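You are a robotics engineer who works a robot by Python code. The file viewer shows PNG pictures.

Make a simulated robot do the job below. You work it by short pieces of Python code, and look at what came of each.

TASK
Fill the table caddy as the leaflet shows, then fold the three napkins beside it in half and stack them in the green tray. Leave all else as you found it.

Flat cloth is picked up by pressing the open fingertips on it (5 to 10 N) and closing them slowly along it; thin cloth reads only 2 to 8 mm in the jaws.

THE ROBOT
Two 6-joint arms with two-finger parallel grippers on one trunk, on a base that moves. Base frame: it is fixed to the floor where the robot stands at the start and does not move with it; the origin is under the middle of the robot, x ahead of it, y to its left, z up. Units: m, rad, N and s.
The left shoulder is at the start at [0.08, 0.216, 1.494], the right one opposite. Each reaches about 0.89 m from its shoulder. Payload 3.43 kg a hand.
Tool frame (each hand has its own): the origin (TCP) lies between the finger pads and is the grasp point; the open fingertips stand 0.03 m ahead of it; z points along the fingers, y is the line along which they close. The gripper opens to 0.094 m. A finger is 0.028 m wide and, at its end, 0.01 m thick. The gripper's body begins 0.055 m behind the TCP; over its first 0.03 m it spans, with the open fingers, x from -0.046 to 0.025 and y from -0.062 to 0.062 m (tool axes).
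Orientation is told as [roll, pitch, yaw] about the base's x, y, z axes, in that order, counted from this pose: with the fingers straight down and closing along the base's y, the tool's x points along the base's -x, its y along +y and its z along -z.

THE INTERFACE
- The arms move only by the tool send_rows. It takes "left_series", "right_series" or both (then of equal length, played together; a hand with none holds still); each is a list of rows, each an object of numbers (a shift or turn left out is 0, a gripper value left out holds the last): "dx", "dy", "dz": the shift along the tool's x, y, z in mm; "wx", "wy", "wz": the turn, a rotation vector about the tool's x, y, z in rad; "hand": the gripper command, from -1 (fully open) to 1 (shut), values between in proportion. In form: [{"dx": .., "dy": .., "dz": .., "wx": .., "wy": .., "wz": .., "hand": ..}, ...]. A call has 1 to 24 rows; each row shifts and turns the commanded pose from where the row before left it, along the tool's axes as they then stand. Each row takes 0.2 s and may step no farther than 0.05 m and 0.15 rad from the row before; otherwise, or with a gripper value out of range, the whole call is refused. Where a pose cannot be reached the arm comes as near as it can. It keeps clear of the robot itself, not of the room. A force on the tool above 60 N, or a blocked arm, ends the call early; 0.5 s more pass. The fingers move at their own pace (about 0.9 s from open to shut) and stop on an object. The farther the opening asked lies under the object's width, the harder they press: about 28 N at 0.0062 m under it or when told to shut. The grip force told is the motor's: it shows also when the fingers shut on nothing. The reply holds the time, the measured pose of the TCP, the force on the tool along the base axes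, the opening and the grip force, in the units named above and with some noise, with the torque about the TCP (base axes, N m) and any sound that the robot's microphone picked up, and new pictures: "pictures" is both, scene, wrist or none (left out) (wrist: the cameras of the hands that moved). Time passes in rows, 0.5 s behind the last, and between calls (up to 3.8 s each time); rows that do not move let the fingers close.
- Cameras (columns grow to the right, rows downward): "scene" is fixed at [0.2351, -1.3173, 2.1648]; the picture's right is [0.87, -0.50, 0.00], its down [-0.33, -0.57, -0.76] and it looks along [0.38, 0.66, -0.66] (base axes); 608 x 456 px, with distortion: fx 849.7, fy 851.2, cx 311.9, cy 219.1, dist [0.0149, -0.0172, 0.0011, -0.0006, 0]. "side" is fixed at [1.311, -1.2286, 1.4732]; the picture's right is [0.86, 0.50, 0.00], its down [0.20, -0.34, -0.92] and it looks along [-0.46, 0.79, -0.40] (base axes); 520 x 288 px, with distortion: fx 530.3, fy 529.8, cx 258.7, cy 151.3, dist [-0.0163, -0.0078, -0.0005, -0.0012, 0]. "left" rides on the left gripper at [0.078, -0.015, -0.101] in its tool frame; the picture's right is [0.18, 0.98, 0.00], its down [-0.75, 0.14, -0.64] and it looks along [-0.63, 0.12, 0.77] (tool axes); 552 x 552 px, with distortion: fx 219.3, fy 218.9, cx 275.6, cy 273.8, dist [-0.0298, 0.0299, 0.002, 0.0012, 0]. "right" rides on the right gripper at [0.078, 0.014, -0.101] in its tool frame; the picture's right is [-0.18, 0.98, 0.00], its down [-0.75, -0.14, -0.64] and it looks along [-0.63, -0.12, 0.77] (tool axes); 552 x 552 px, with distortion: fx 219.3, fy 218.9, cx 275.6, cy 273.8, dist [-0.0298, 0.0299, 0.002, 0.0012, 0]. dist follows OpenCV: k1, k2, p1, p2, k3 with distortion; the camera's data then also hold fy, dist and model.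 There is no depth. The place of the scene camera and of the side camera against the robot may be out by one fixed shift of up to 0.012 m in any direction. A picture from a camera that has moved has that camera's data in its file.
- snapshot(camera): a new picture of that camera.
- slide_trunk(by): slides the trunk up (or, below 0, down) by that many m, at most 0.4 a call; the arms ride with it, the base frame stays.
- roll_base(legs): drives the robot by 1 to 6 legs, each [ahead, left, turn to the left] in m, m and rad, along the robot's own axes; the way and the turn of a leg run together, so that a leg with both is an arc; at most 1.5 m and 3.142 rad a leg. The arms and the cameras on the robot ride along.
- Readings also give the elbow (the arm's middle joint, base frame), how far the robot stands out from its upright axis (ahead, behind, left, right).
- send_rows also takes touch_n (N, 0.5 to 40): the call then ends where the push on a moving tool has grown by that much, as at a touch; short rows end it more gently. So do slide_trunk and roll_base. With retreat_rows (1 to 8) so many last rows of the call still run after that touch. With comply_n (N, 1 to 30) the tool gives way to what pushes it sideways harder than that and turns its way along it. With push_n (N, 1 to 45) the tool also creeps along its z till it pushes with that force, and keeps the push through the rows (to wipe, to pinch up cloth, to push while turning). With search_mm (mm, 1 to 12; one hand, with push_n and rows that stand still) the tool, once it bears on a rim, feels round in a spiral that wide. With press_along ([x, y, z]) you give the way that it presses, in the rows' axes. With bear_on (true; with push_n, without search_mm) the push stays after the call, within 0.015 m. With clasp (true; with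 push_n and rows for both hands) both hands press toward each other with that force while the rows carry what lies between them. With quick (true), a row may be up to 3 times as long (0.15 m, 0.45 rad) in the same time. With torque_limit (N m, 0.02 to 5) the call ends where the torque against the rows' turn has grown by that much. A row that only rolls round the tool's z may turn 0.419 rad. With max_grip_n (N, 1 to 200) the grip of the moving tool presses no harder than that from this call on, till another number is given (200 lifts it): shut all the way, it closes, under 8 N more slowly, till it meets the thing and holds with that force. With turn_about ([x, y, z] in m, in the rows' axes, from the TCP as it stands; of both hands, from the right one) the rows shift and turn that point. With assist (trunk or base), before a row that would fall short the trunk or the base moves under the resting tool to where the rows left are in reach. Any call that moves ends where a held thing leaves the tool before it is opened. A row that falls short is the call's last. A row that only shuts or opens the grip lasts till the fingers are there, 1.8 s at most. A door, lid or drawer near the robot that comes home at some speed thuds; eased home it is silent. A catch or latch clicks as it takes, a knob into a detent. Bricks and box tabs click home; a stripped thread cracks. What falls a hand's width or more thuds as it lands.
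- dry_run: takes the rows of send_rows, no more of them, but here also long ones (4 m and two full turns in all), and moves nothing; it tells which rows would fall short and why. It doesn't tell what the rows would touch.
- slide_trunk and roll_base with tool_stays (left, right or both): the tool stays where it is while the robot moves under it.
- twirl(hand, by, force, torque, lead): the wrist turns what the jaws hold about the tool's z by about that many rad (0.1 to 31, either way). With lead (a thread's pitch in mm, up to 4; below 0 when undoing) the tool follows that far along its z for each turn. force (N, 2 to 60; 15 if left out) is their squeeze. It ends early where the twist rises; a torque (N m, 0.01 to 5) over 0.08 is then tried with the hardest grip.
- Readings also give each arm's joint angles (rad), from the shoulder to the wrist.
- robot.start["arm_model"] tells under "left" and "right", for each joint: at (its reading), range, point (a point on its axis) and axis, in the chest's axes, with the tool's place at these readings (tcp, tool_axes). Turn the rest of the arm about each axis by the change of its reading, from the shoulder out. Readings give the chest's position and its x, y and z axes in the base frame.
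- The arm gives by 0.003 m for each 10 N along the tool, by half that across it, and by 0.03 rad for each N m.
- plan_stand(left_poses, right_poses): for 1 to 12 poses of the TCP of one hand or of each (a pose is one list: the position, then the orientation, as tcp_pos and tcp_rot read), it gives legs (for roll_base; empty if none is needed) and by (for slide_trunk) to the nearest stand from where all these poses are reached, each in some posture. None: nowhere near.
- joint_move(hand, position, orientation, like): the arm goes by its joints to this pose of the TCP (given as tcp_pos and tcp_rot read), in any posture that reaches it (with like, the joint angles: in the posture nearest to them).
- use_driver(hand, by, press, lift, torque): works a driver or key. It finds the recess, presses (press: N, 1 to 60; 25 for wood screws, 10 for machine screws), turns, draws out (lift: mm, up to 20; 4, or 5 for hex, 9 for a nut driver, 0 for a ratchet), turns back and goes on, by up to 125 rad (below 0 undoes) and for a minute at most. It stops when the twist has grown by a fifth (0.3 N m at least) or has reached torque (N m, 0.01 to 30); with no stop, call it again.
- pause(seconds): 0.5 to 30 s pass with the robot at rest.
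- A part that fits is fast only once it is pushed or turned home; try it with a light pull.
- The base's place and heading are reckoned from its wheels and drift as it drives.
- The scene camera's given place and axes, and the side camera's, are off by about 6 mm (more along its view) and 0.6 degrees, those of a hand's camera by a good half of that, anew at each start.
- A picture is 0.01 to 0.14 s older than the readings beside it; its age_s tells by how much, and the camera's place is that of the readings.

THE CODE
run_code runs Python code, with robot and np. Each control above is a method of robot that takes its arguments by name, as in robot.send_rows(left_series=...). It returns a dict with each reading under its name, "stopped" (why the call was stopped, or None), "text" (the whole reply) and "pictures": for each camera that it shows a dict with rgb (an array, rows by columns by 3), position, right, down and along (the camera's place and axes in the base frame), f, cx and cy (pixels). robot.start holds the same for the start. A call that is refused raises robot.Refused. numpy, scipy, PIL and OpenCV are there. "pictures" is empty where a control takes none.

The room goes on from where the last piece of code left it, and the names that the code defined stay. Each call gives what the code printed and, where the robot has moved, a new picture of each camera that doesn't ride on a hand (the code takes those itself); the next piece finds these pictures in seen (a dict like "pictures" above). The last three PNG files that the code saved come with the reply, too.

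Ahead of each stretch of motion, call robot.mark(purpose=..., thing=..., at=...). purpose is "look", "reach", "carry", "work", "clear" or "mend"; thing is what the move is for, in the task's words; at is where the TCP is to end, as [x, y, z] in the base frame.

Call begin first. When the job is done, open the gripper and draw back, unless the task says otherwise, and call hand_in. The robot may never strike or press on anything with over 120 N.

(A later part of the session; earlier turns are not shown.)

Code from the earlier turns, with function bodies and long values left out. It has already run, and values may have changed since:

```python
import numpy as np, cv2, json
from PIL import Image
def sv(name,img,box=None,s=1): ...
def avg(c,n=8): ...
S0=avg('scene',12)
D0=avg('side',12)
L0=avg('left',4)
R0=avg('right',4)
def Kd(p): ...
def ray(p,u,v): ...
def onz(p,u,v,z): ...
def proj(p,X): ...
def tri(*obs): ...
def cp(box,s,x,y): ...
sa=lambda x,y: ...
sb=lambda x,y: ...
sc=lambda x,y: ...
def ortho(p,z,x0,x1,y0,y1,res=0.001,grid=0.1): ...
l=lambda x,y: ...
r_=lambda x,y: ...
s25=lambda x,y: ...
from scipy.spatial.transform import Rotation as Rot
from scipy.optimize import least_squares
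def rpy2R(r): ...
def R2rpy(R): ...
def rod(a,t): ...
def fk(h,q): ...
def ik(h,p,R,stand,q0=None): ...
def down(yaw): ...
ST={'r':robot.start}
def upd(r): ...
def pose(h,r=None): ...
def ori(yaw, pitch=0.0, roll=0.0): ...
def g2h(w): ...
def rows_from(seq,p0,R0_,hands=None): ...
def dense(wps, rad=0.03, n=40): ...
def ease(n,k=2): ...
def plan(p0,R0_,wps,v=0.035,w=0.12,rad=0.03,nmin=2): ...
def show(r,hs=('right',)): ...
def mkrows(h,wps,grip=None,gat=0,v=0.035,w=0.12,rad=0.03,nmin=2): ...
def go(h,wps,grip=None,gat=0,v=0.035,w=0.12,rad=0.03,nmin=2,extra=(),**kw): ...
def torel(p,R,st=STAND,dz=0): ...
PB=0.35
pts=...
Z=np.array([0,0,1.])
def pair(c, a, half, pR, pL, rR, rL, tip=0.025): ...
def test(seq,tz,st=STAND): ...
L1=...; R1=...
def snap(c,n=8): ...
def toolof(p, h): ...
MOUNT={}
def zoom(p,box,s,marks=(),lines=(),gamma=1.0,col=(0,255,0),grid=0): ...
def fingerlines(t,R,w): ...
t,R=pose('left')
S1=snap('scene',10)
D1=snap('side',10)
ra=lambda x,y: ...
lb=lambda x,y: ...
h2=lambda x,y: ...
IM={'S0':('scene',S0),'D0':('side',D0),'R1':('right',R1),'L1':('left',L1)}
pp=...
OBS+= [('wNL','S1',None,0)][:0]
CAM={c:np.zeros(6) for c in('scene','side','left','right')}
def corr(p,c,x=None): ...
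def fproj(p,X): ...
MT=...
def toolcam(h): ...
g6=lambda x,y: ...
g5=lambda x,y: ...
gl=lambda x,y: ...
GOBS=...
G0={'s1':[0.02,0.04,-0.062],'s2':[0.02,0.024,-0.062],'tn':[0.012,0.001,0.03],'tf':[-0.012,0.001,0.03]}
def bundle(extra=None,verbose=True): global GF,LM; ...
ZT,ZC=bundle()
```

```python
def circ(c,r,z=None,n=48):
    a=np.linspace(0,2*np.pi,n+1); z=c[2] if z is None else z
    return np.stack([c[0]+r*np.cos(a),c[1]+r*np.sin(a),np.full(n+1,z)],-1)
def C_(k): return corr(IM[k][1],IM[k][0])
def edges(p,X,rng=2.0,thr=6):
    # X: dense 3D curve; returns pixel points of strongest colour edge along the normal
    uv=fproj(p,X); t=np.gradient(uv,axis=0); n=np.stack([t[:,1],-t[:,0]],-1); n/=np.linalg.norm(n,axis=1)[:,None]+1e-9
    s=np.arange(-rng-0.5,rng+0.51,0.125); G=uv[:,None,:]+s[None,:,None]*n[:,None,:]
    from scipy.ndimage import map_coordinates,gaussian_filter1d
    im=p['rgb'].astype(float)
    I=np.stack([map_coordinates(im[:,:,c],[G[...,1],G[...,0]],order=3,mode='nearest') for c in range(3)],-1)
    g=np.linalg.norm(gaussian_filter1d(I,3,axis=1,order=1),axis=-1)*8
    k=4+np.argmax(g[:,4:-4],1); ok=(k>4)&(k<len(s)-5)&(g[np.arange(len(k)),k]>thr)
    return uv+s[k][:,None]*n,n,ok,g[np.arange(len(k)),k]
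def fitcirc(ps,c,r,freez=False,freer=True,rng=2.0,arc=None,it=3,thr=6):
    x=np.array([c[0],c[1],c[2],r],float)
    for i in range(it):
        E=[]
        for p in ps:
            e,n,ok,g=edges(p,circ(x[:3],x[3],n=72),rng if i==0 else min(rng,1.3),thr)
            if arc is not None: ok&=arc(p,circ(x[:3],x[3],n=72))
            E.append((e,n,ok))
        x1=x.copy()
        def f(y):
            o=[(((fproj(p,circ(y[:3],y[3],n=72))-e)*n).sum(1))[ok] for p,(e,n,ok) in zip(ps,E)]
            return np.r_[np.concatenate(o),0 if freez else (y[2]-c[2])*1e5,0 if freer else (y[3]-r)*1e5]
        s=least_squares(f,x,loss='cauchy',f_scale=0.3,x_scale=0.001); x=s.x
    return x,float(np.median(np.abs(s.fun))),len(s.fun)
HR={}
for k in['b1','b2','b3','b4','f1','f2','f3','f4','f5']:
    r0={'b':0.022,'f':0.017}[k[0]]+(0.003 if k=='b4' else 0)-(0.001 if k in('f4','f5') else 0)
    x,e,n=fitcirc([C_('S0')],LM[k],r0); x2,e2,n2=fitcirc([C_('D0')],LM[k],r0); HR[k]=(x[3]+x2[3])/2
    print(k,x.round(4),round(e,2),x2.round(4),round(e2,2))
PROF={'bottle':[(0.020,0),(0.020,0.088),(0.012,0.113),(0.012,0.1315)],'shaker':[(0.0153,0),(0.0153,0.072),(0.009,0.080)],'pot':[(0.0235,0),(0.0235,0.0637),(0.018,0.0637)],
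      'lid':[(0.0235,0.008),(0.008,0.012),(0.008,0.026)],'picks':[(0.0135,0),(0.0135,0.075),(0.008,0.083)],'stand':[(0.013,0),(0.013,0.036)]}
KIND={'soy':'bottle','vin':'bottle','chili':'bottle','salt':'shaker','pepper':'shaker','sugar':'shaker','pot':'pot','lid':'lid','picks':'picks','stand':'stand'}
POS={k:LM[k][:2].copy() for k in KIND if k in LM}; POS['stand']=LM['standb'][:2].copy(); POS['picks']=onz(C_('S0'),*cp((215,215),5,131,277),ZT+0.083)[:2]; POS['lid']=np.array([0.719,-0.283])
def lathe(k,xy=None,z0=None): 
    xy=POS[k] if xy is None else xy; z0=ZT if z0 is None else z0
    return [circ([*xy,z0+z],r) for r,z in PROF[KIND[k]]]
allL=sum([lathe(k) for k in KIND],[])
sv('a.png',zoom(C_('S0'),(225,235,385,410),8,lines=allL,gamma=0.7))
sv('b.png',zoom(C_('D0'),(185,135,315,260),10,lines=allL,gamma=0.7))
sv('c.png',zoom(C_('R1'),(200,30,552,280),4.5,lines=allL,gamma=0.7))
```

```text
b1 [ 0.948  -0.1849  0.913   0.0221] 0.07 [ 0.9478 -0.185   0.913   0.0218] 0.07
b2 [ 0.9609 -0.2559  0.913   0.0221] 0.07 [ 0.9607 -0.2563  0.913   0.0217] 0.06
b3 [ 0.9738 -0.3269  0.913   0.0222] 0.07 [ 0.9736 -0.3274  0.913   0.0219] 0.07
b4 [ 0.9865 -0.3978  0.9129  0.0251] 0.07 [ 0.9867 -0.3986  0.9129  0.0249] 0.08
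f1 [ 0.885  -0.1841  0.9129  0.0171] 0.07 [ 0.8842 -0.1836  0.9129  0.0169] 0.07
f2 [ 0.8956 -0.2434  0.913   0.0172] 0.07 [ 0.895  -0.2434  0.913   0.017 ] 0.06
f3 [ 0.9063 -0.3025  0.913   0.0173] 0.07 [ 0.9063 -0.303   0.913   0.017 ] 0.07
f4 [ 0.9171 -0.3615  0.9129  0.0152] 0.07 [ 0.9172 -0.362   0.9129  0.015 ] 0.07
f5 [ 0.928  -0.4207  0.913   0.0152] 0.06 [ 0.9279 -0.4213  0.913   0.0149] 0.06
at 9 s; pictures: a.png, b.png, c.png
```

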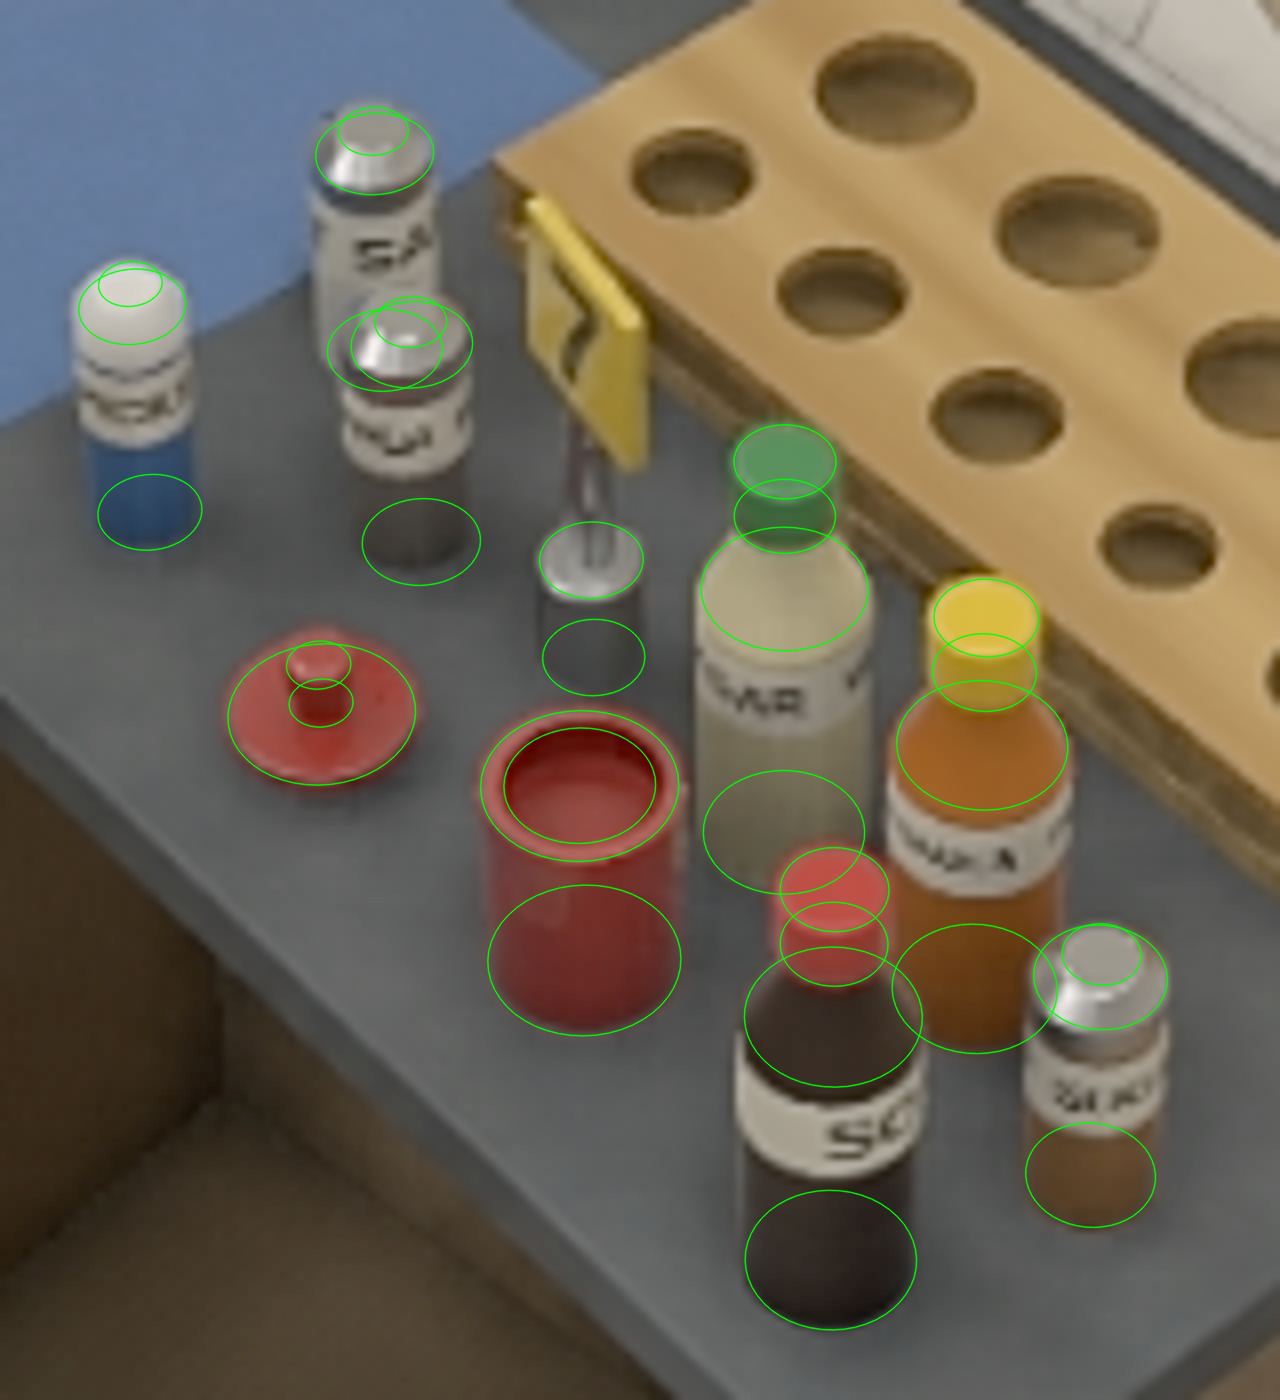

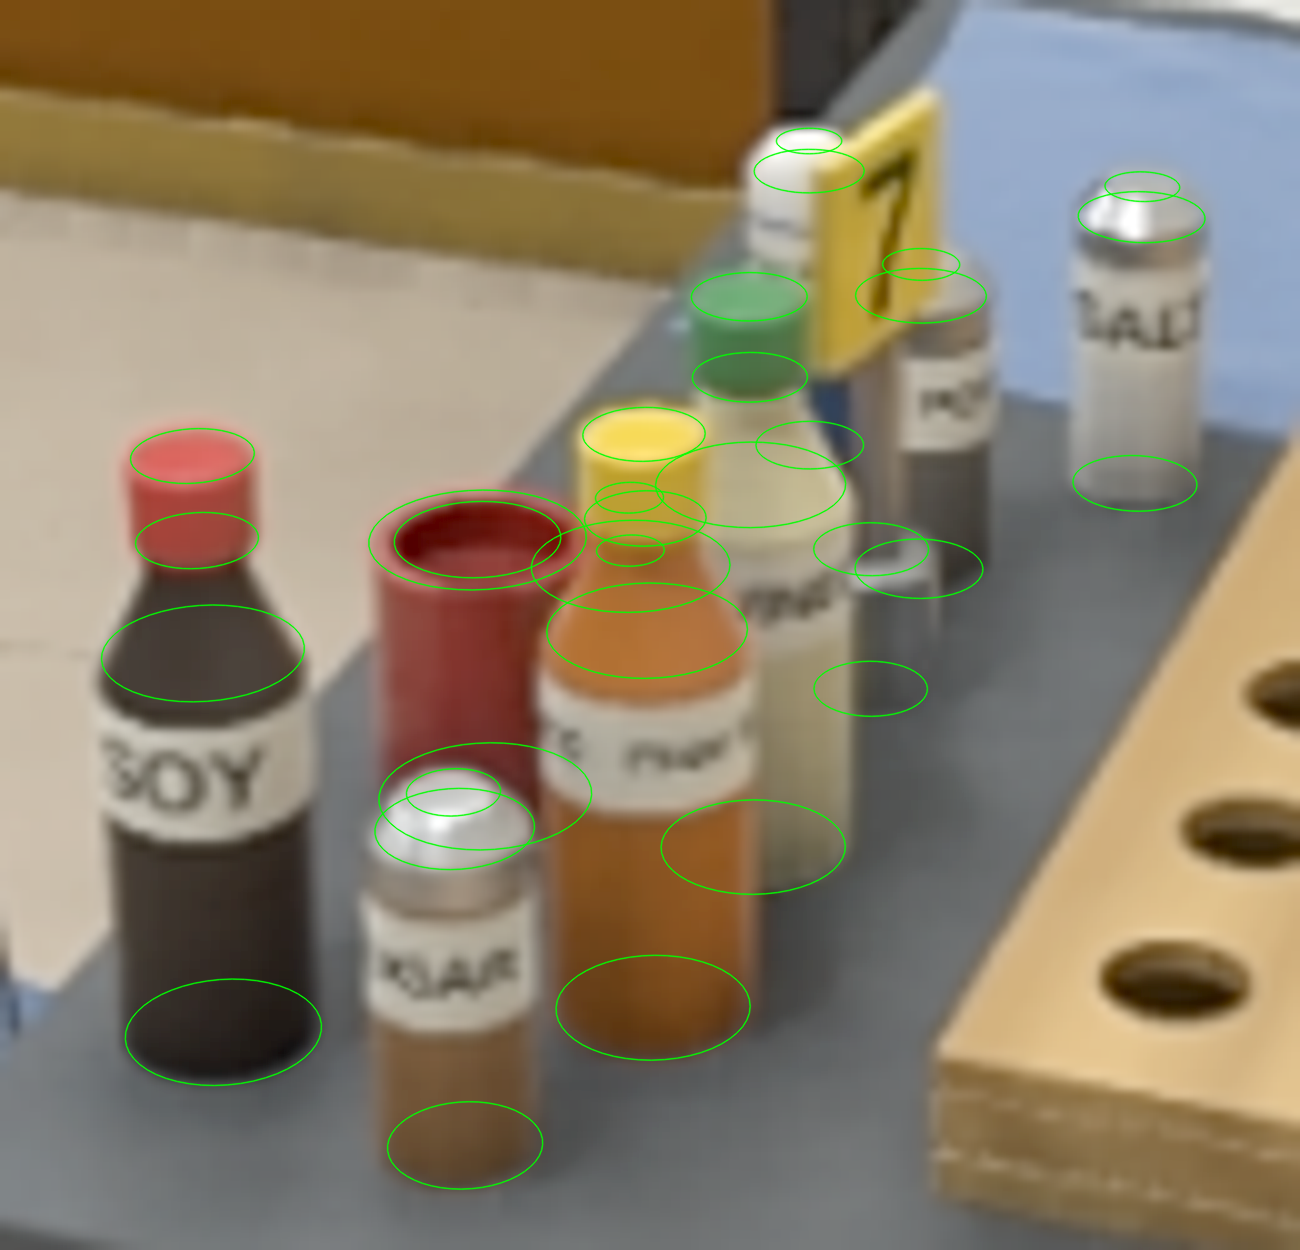

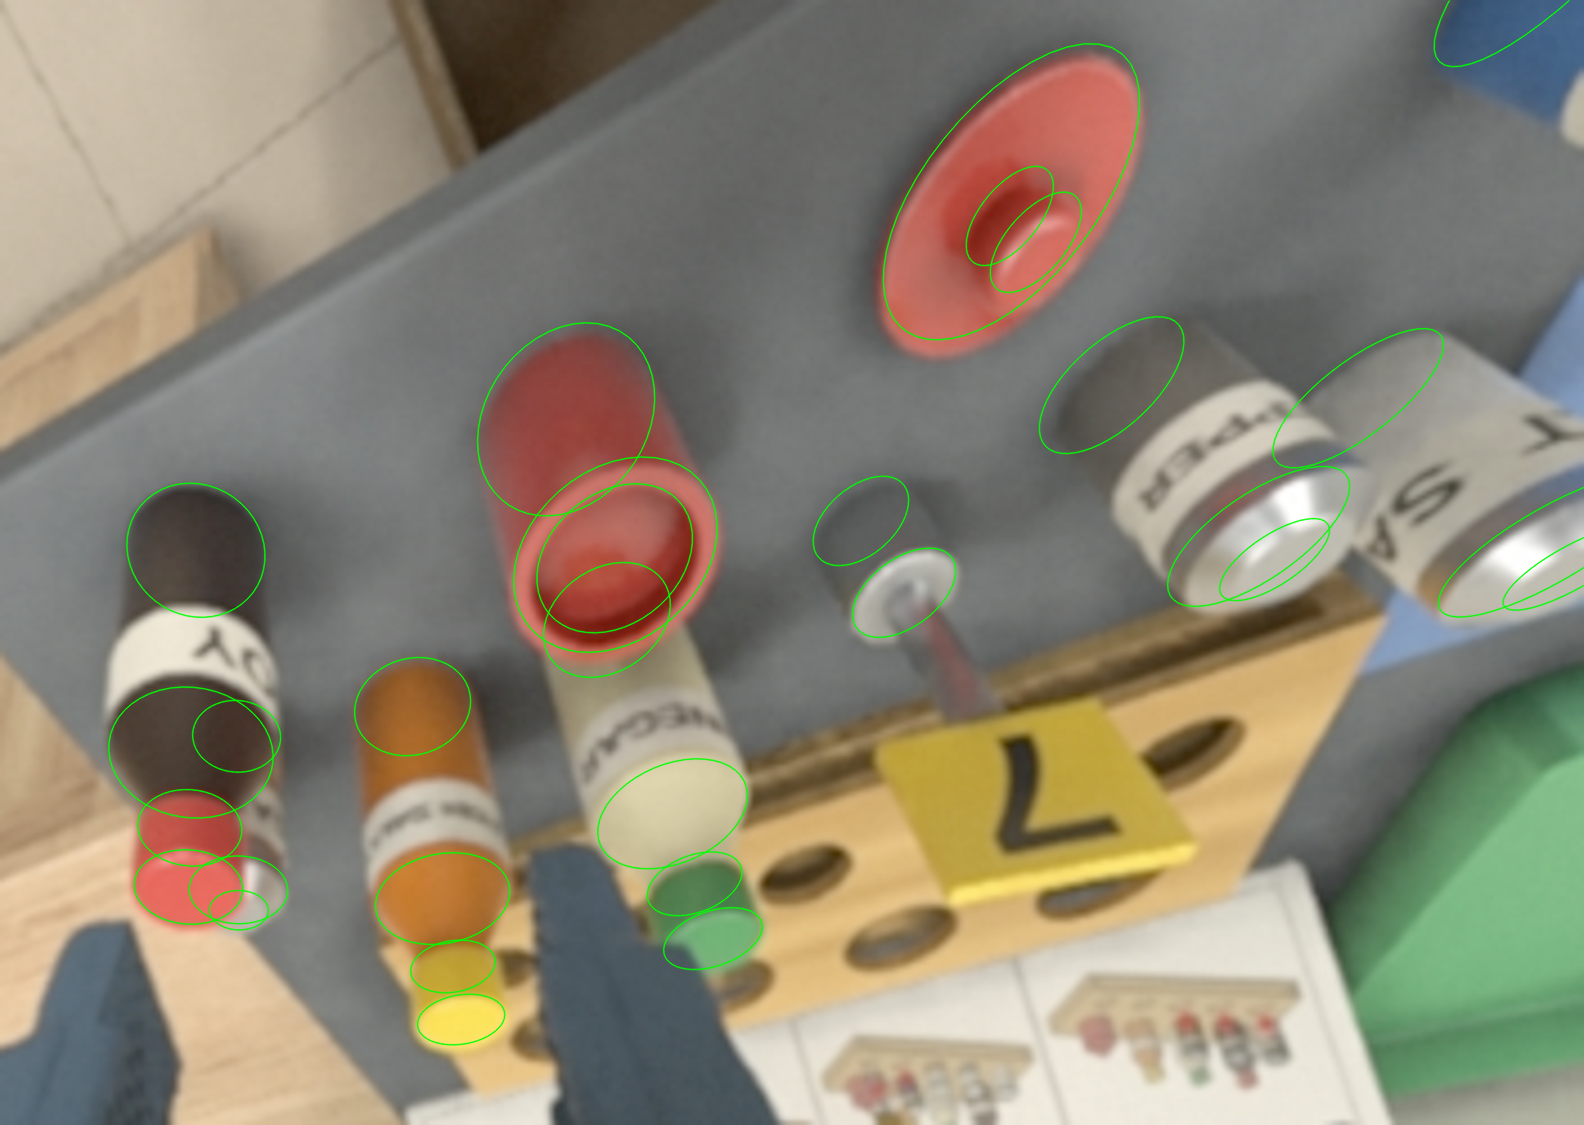

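```python
def at(pt,R,ahead=0.02): return (np.array(pt,float)-ahead*R[:,2],R)
RB=ori(0,PB)
g=at([*POS['chili'],1.003],RB)
robot.mark(purpose='reach',thing='orange sauce bottle (yellow cap)',at=g[0].round(3).tolist())
r=go('right',[(g[0]+[-0.03,0,0.065],RB),(g[0]+[0,0,0.04],RB)],v=0.03)
R2=snap('right',10); IM['R2']=('right',R2)
allL=sum([lathe(k) for k in KIND],[])+[circ(LM[k],HR[k]) for k in HR]
sv('a.png',zoom(C_('R2'),(150,40,552,400),3.8,lines=allL,gamma=0.8))
sv('b.png',R2['rgb'],None,2.5)
```

```text
t 10.4 stopped None
right [0.8095, -0.4354, 1.0617] [-0.002, -0.351, -0.004] F [-1.0, 0.7, -0.9] w 0.0561 g 0.1
  | right joints allow a turn about the tool's z of: [3.316, -2.618]
  | stops so far: 1
at 10 s; pictures: scene, side, a.png, b.png
```

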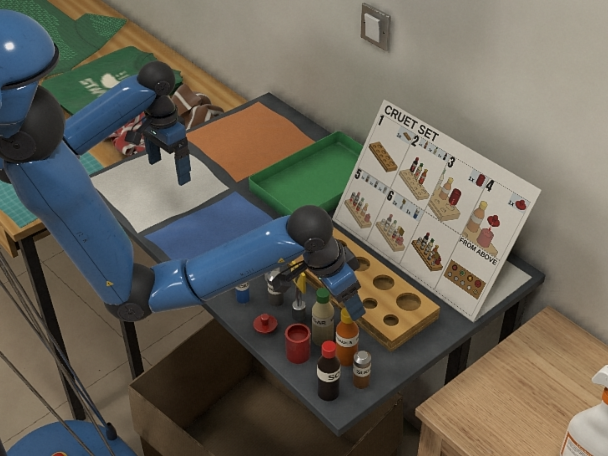

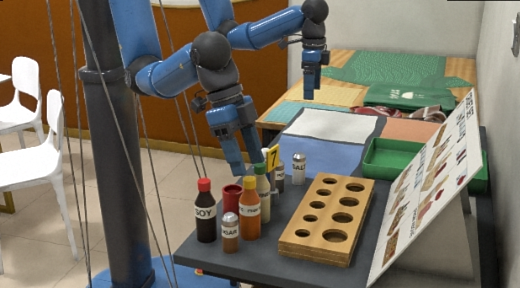

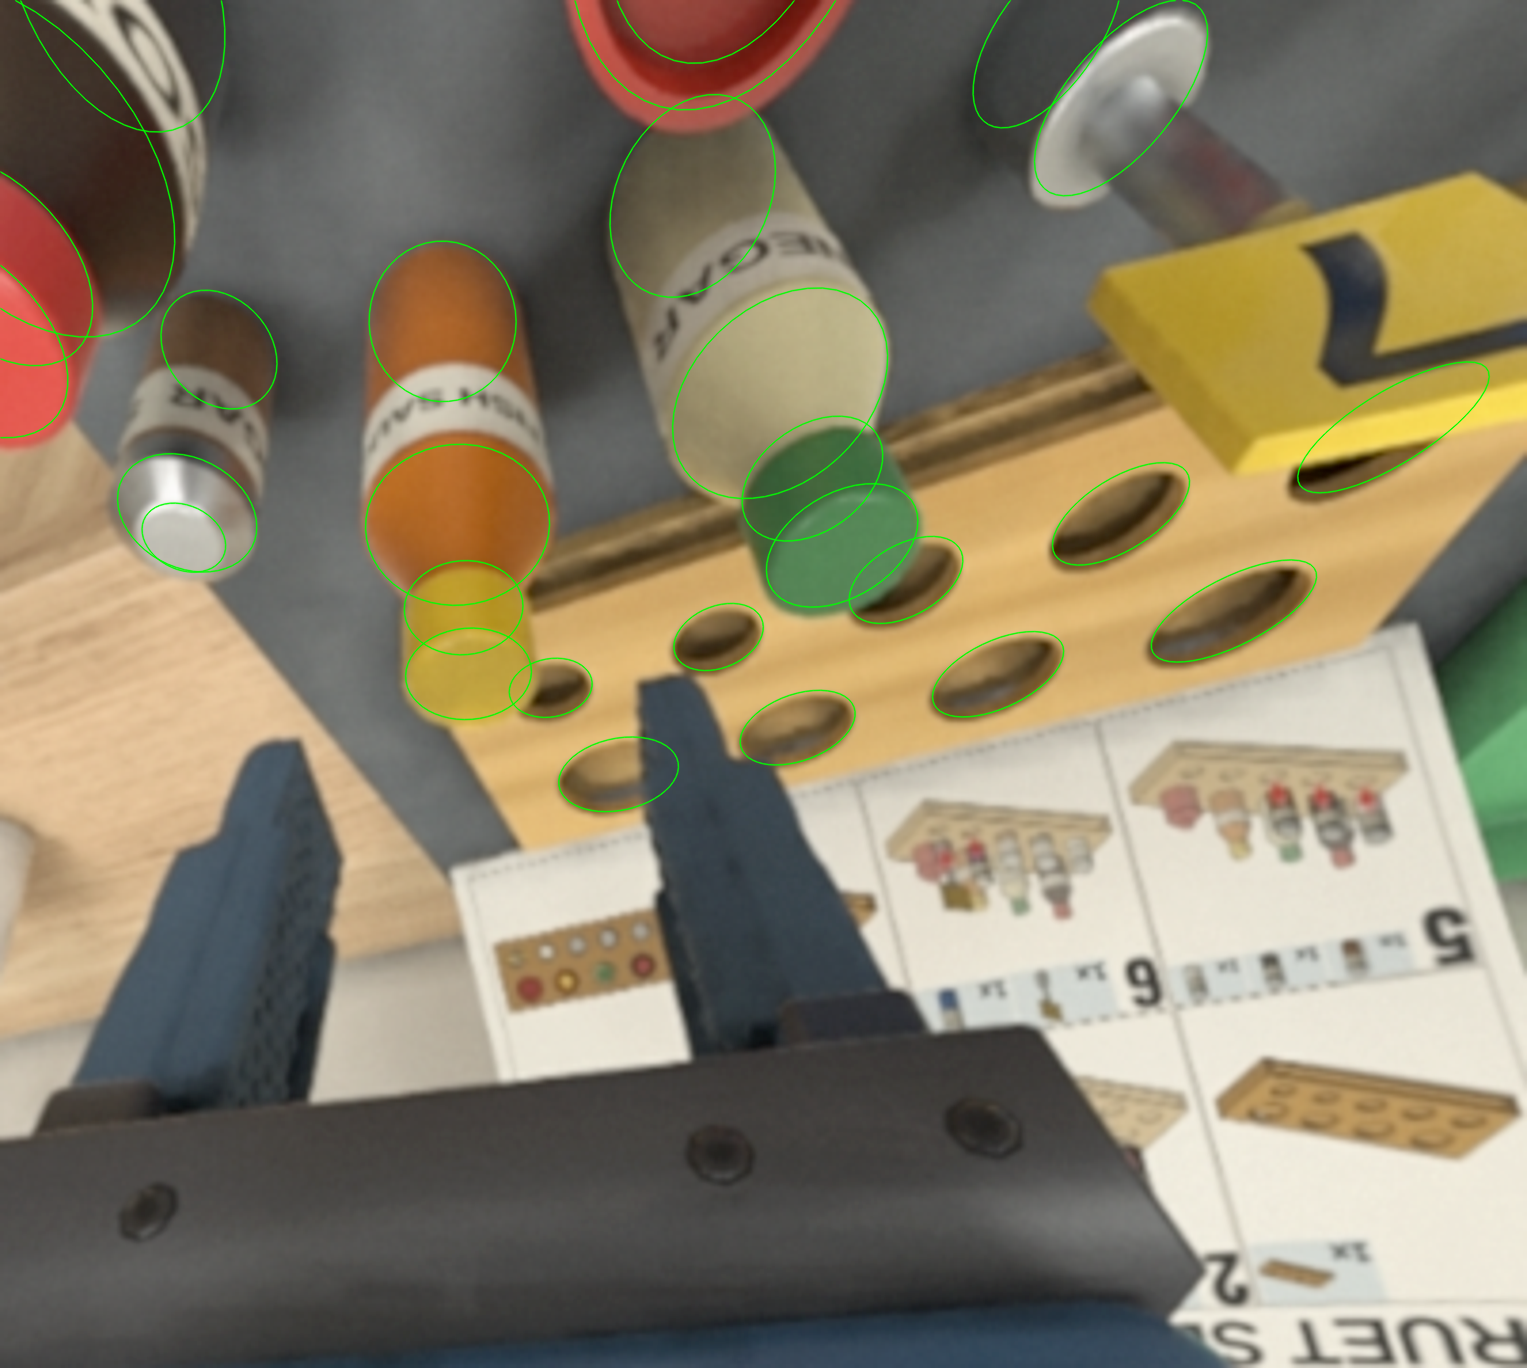

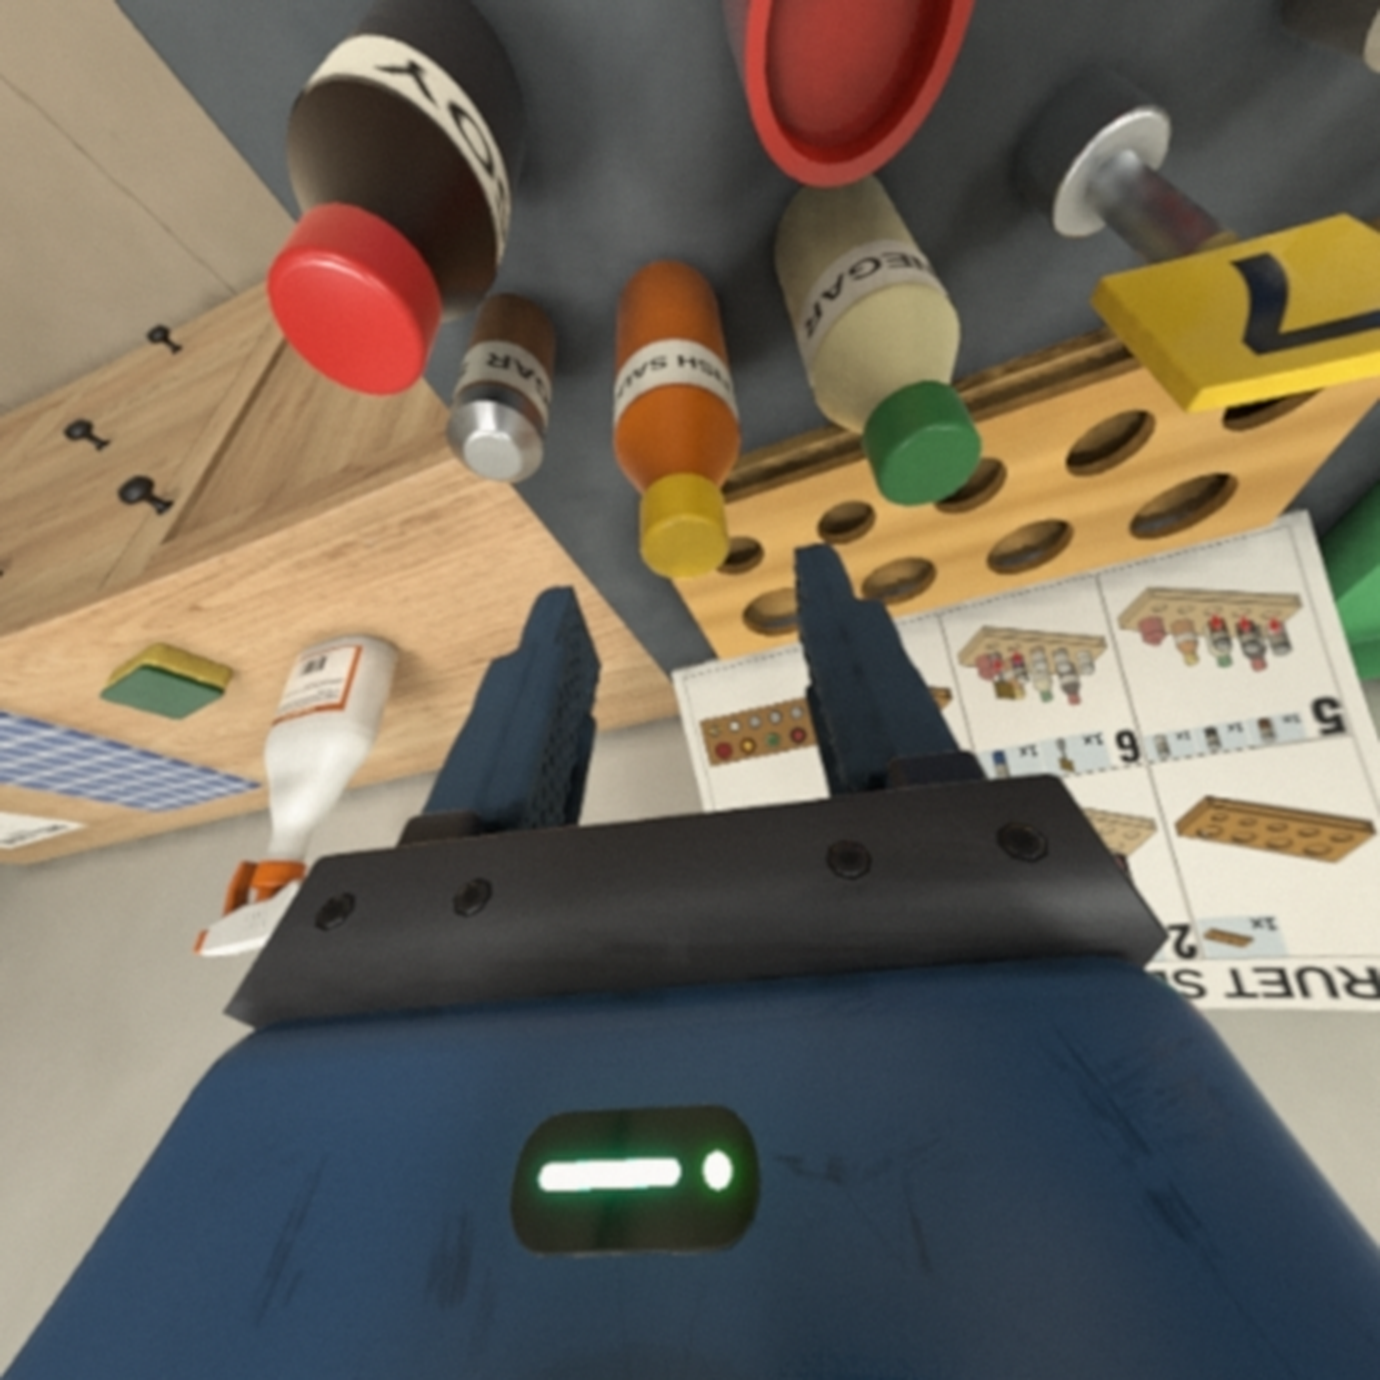

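```python
def addcirc(name,imk,r,sg=0.3,rng=2.5,freer=True,thr=6):
    global OBS
    p=C_(imk); x,e,n=fitcirc([p],LM[name],r,rng=rng,freer=freer,thr=thr)
    uv=fproj(p,x[:3])[0]
    print(name,imk,((x[:3]-LM[name])*1000).round(1)[:2],'r',round(x[3],4),'e',round(e,2),n)
    OBS=[o for o in OBS if not(o[0]==name and o[1]==imk)]+[(name,imk,tuple(uv),sg)]
for k in HR:
    for imk in('S0','D0'): addcirc(k,imk,HR[k],0.15)
for k in['b1','b2','b3','f2','f4']: addcirc(k,'R2',HR[k],0.25)
for k in['b2','f3']: addcirc(k,'R1',HR[k],0.3)
for k in['soy','chili','vin']:
    for imk in('R1','R2'): addcirc(k,imk,0.0125,0.4,rng=3,thr=3)
OBS+=[('sugar','R2',cp((150,40),3.8,186,541),0.4),('lfBL','R2',cp((150,40),3.8,1417,622),0.7),('lfBR','R2',cp((150,40),3.8,449,868),0.7)]
OBS=[o for o in OBS if o[0] not in('lid','knob')]
ZT,ZC=bundle()
for k in['soy','chili','vin','sugar']: POS[k]=LM[k][:2].copy()
allL=sum([lathe(k) for k in KIND],[])+[circ(LM[k],HR[k]) for k in HR]
sv('a.png',zoom(C_('R2'),(100,40,500,280),3.8,lines=allL,gamma=0.8))
```

```text
b1 S0 [0.2 0.1] r 0.0221 e 0.08 75
b1 D0 [-0.1 -0. ] r 0.0218 e 0.07 75
b2 S0 [0.1 0.4] r 0.0221 e 0.07 75
b2 D0 [-0.1 -0.1] r 0.0217 e 0.05 75
b3 S0 [-0.   0.2] r 0.0222 e 0.06 75
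b3 D0 [-0.2 -0.2] r 0.0219 e 0.07 75
b4 S0 [0.1 0.6] r 0.0251 e 0.07 75
b4 D0 [ 0.2 -0.2] r 0.0249 e 0.08 75
f1 S0 [ 0.4 -0.7] r 0.0171 e 0.06 75
f1 D0 [-0.4 -0.2] r 0.0169 e 0.07 75
f2 S0 [0.3 0.3] r 0.0172 e 0.07 75
f2 D0 [-0.3  0.4] r 0.017 e 0.05 75
f3 S0 [0.1 0.2] r 0.0173 e 0.09 75
f3 D0 [ 0.  -0.3] r 0.017 e 0.07 75
f4 S0 [-0.   0.1] r 0.0152 e 0.06 75
f4 D0 [ 0.  -0.3] r 0.015 e 0.07 75
f5 S0 [0.  0.2] r 0.0153 e 0.06 75
f5 D0 [-0.  -0.5] r 0.0149 e 0.05 75
b1 R2 [3.  0.2] r 0.0221 e 0.07 75
b2 R2 [2.8 0.1] r 0.022 e 0.07 75
b3 R2 [ 2.4 -0.2] r 0.022 e 0.07 74
f2 R2 [2.8 0.5] r 0.0171 e 0.07 75
f4 R2 [ 2.5 -0.4] r 0.015 e 0.06 74
b2 R1 [ 2.7 -0.5] r 0.0218 e 0.07 75
f3 R1 [ 2.7 -0.3] r 0.0167 e 0.07 75
soy R1 [ 0.9 -0.3] r 0.0125 e 0.17 74
soy R2 [ 0.9 -0.2] r 0.0126 e 0.18 75
chili R1 [ 2.1 -0.3] r 0.0131 e 0.09 75
chili R2 [1.6 0.3] r 0.0131 e 0.19 75
vin R1 [ 2.4 -0.4] r 0.013 e 0.2 57
vin R2 [2.2 0.9] r 0.0126 e 0.33 74
cost 50.69016338745236 n 311 zt 0.8804492174784119 zc 0.9140928316330998
scene [-10.8  -3.2 -16.4] [-0.37  0.46  0.54]
side [-5.6 -1.4 -4.6] [ 0.1  -0.1   0.41]
left [-1.8 -1.2 -3.2] [ 0.09 -0.14  0.04]
right [-0.5 -2.7  1.2] [ 0.1   0.03 -0.09]
{'s1': [0.0243, 0.0403, -0.065], 's2': [0.0242, 0.0221, -0.0649], 'tn': [0.0137, 0.0015, 0.0299], 'tf': [-0.0138, 0.0017, 0.0298]}
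  res f1 R1 [-1.6  1.1]
  res tabFR S0 [ 0.4 -1.7]
  res lfBL D0 [-0.3  2.2]
grip res [ 0.1 -0.  -0.1 -0.  -0.1  0.3  0.1 -0.1  0.1  0.1 -0.1 -0.1  0.1 -0.1
 -0.1  0.1 -0.1 -0.5 -0.2  0.1 -0.3 -0.3  0.1  0.4 -0.1  0.3  0.3  0.1
  0.1  0.1  0.5  0.1 -0.1 -0.  -0.2  0.2 -0.1 -1.1]
A [ 0.9765 -0.1281  0.9142]; Ab [ 0.9772 -0.1294  0.8804]; B [ 0.8428 -0.1522  0.9138]; Bb [ 0.8442 -0.1524  0.8804]; C [ 0.9006 -0.4668  0.9139]; Cb [ 0.901  -0.4669  0.8826]; D [ 1.0346 -0.4428  0.9141]; b1 [ 0.9493 -0.1854  0.9142]; b2 [ 0.9622 -0.2565  0.9142]; b3 [ 0.9752 -0.3273  0.9141]; b4 [ 0.9883 -0.3984  0.914 ]; bFL [0.8586 0.1317 0.8825]; bFR [ 0.8992 -0.1147  0.8824]; bNL [0.6111 0.0918 0.8827]; bNR [ 0.6511 -0.1532  0.8824]; chili [ 0.8171 -0.4351  1.0128]; f1 [ 0.8855 -0.1839  0.914 ]; f2 [ 0.8966 -0.2439  0.9143]; f3 [ 0.9075 -0.3029  0.9141]; f4 [ 0.9185 -0.3621  0.9141]; f5 [ 0.9293 -0.4213  0.9141]; lfBL [ 1.0045 -0.0756  0.8849]; lfBR [ 1.0897 -0.4895  0.8817]; lfTL [ 1.1519 -0.0479  1.1459]; lfTR [ 1.236  -0.4581  1.1443]; oFL [1.0871 0.4438 0.8824]; oNL [0.8382 0.4032 0.8821]; oNR [0.8784 0.1604 0.8827]; pepper [ 0.7734 -0.2354  0.9606]; pot [ 0.7398 -0.3792  0.9443]; salt [ 0.7975 -0.1711  0.9613]; soy [ 0.745  -0.4865  1.0128]; standb [ 0.7917 -0.2938  0.9151]; sugar [ 0.8108 -0.4969  0.9603]; tabBL [1.1359 0.4722 0.8804]; tabBR [ 1.304  -0.4615  0.8804]; tabFL [0.5475 0.3697 0.8804]; tabFR [ 0.7192 -0.5651  0.8786]; vin [ 0.8028 -0.3694  1.0133]; wFL [0.8116 0.3945 0.8825]; wFR [0.8518 0.1486 0.8823]; wNL [0.5622 0.3561 0.8824]; wNR [0.6039 0.1099 0.8823];
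at 10 s; pictures: a.png
```

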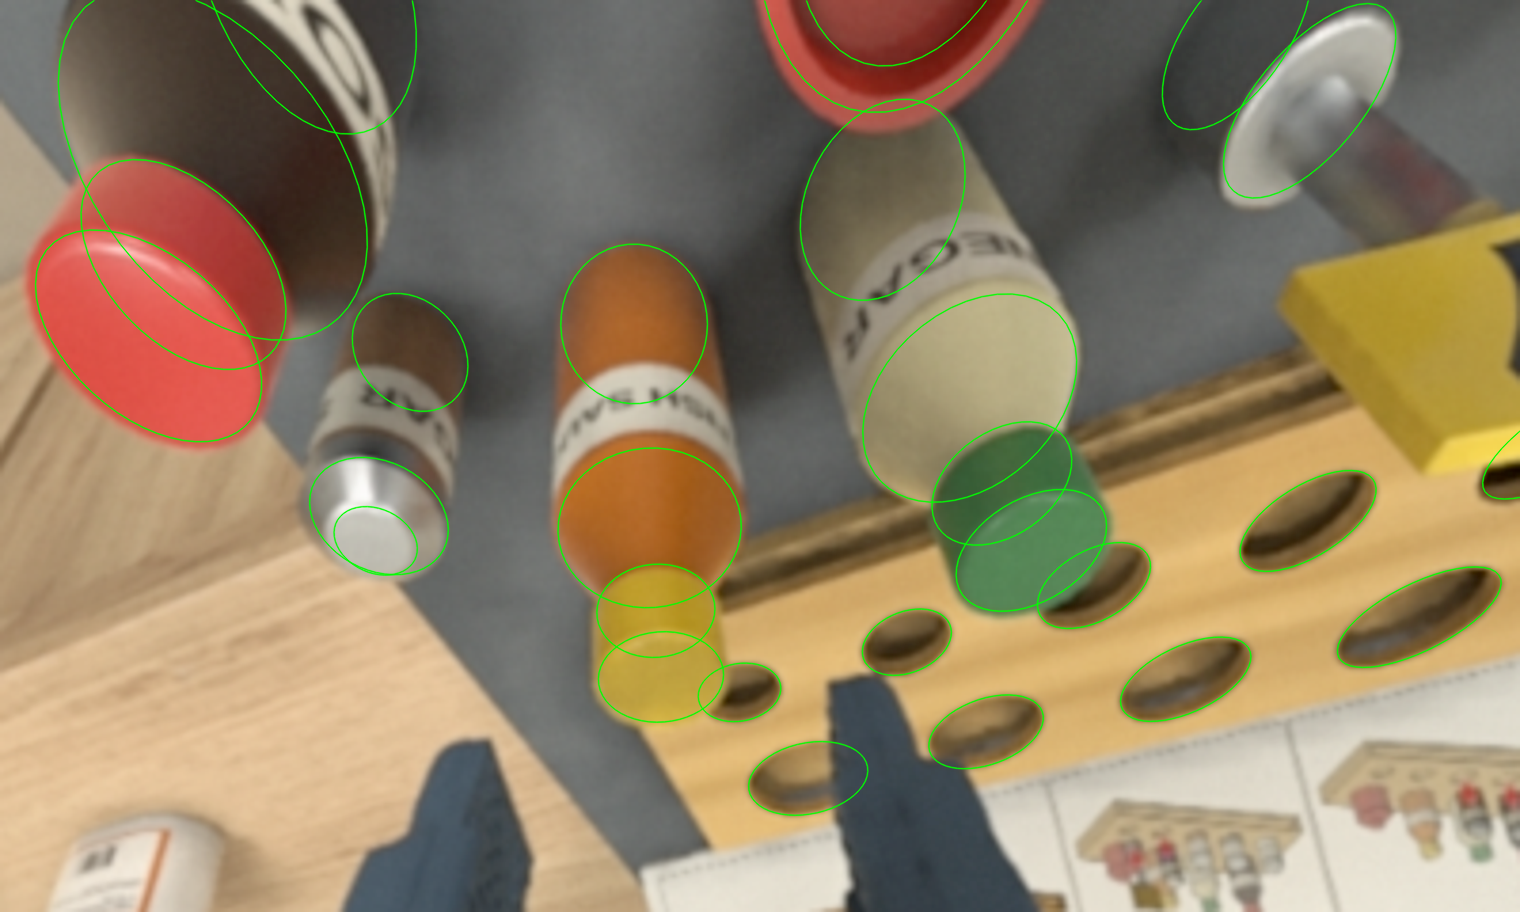

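```python
PROF['bottle']=[(0.0205,0.002),(0.0205,0.088),(0.0128,0.114),(0.0128,0.1325)]
g=at([*POS['chili'],1.004],RB)
robot.mark(purpose='reach',thing='fish sauce bottle',at=g[0].round(3).tolist())
r=go('right',[g],grip=0.04,v=0.018,extra=[{},{'hand':1}])
R3=snap('right',8)
sv('a.png',zoom(corr(R3,'right'),(200,80,400,320),5,lines=lathe('chili'),gamma=0.8))
```

```text
t 12.2 stopped None
right [0.8105, -0.4355, 1.0227] [-0.002, -0.349, 0.005] F [0.5, 1.4, -0.3] w 0.0248 g 27.5
  | left_mean force: [0.44, -0.04, 1.09]
  | right_mean force: [0.25, 1.37, -0.47]
  | right joints allow a turn about the tool's z of: [3.316, -2.618]
  | stops so far: 1
at 12 s; pictures: scene, side, a.png
```

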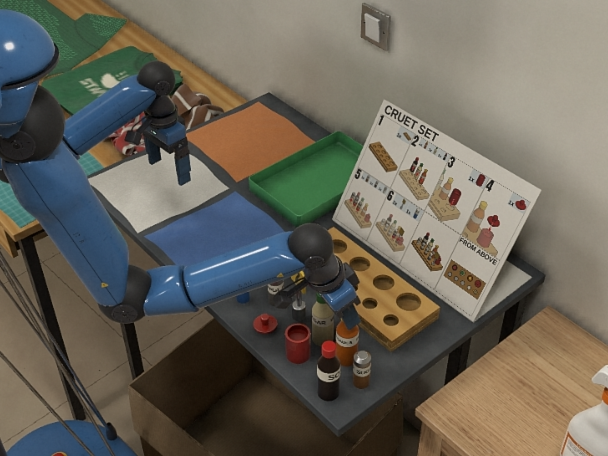

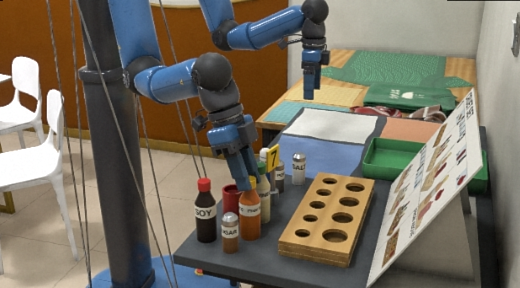

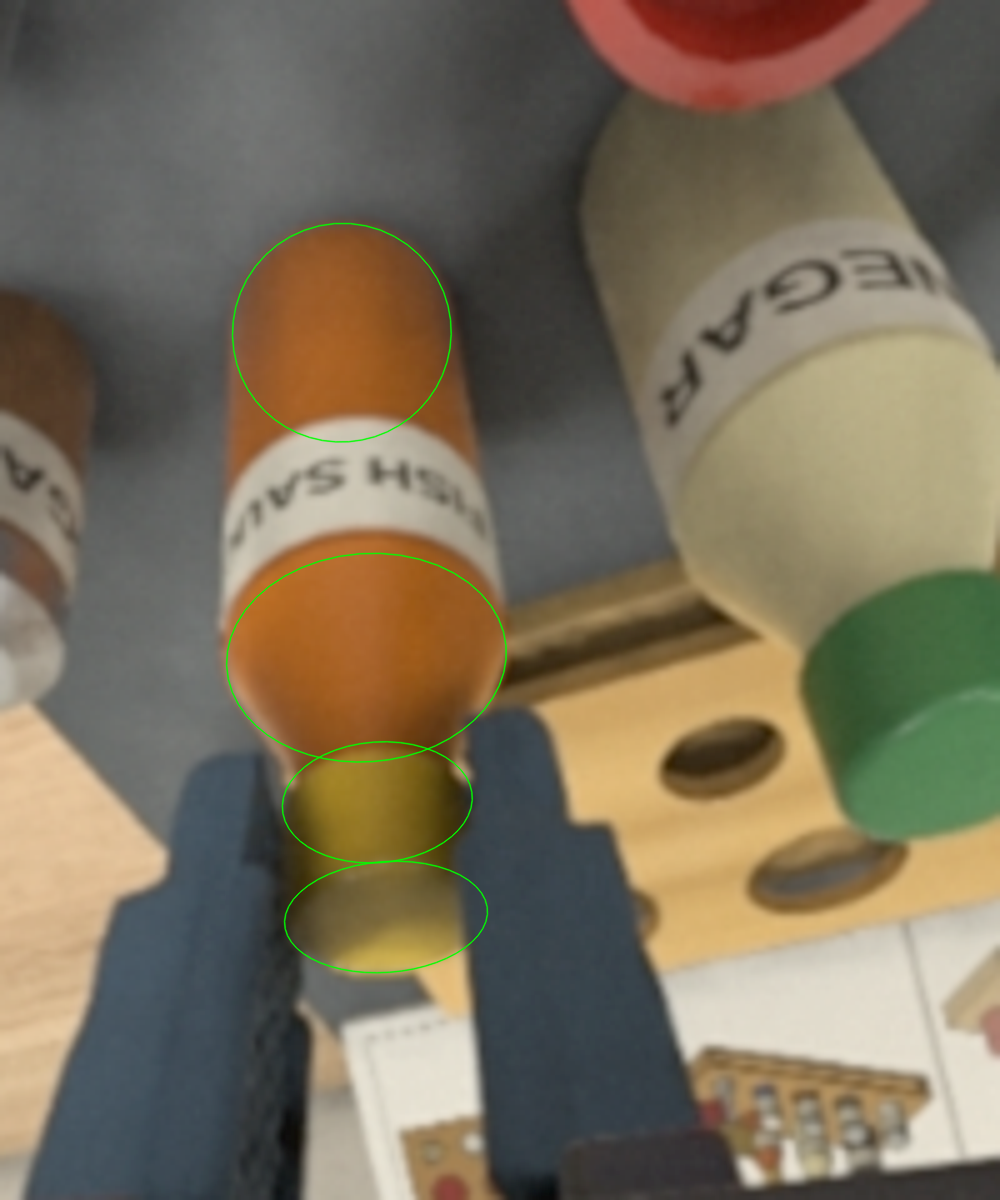

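```python
HELD={}
def hold(k,z0=None):
    t,R=pose('right'); HELD.update(k=k,o=R.T@(np.array([*POS[k],ZT if z0 is None else z0])-t),a=R.T@Z)
def tcp_for(b,R): return (np.array(b,float)-R@HELD['o'],R)
def heldpos():
    t,R=pose('right'); return t+R@HELD['o'],R@HELD['a']
hold('chili')
b=LM['b3']; p0=np.array([*POS['chili'],ZT])
end=tcp_for([b[0],b[1],ZC+0.008],RB)
robot.mark(purpose='carry',thing='fish sauce bottle',at=(end[0]-[0,0,0.035]).round(3).tolist())
r=go('right',[tcp_for(p0+[0.005,0,0.058],RB),tcp_for([b[0]-0.005,b[1],ZC+0.026],RB),end],v=0.03,rad=0.025)
R4=snap('right',10); IM['R4']=('right',R4); D4=snap('side',6)
hb,ha=heldpos(); print(hb,ha)
Ls=lathe('chili',hb[:2],hb[2])+[circ(LM[k],HR[k]) for k in HR]
sv('a.png',zoom(C_('R4'),(150,40,552,340),3.8,lines=Ls,gamma=0.8))
sv('b.png',zoom(corr(D4,'side'),(300,130,390,250),9,lines=Ls,gamma=0.8))
```

```text
t 15.0 stopped None
right [0.9681, -0.3274, 1.0647] [0.005, -0.353, 0.002] F [0.9, 0.3, -1.2] w 0.0248 g 27.8
  | right joints allow a turn about the tool's z of: [2.967, -2.793]
  | stops so far: 1
[ 0.97522502 -0.32610031  0.92248192] [-0.00397887 -0.00658592  0.9999704 ]
at 15 s; pictures: scene, side, a.png, b.png
```

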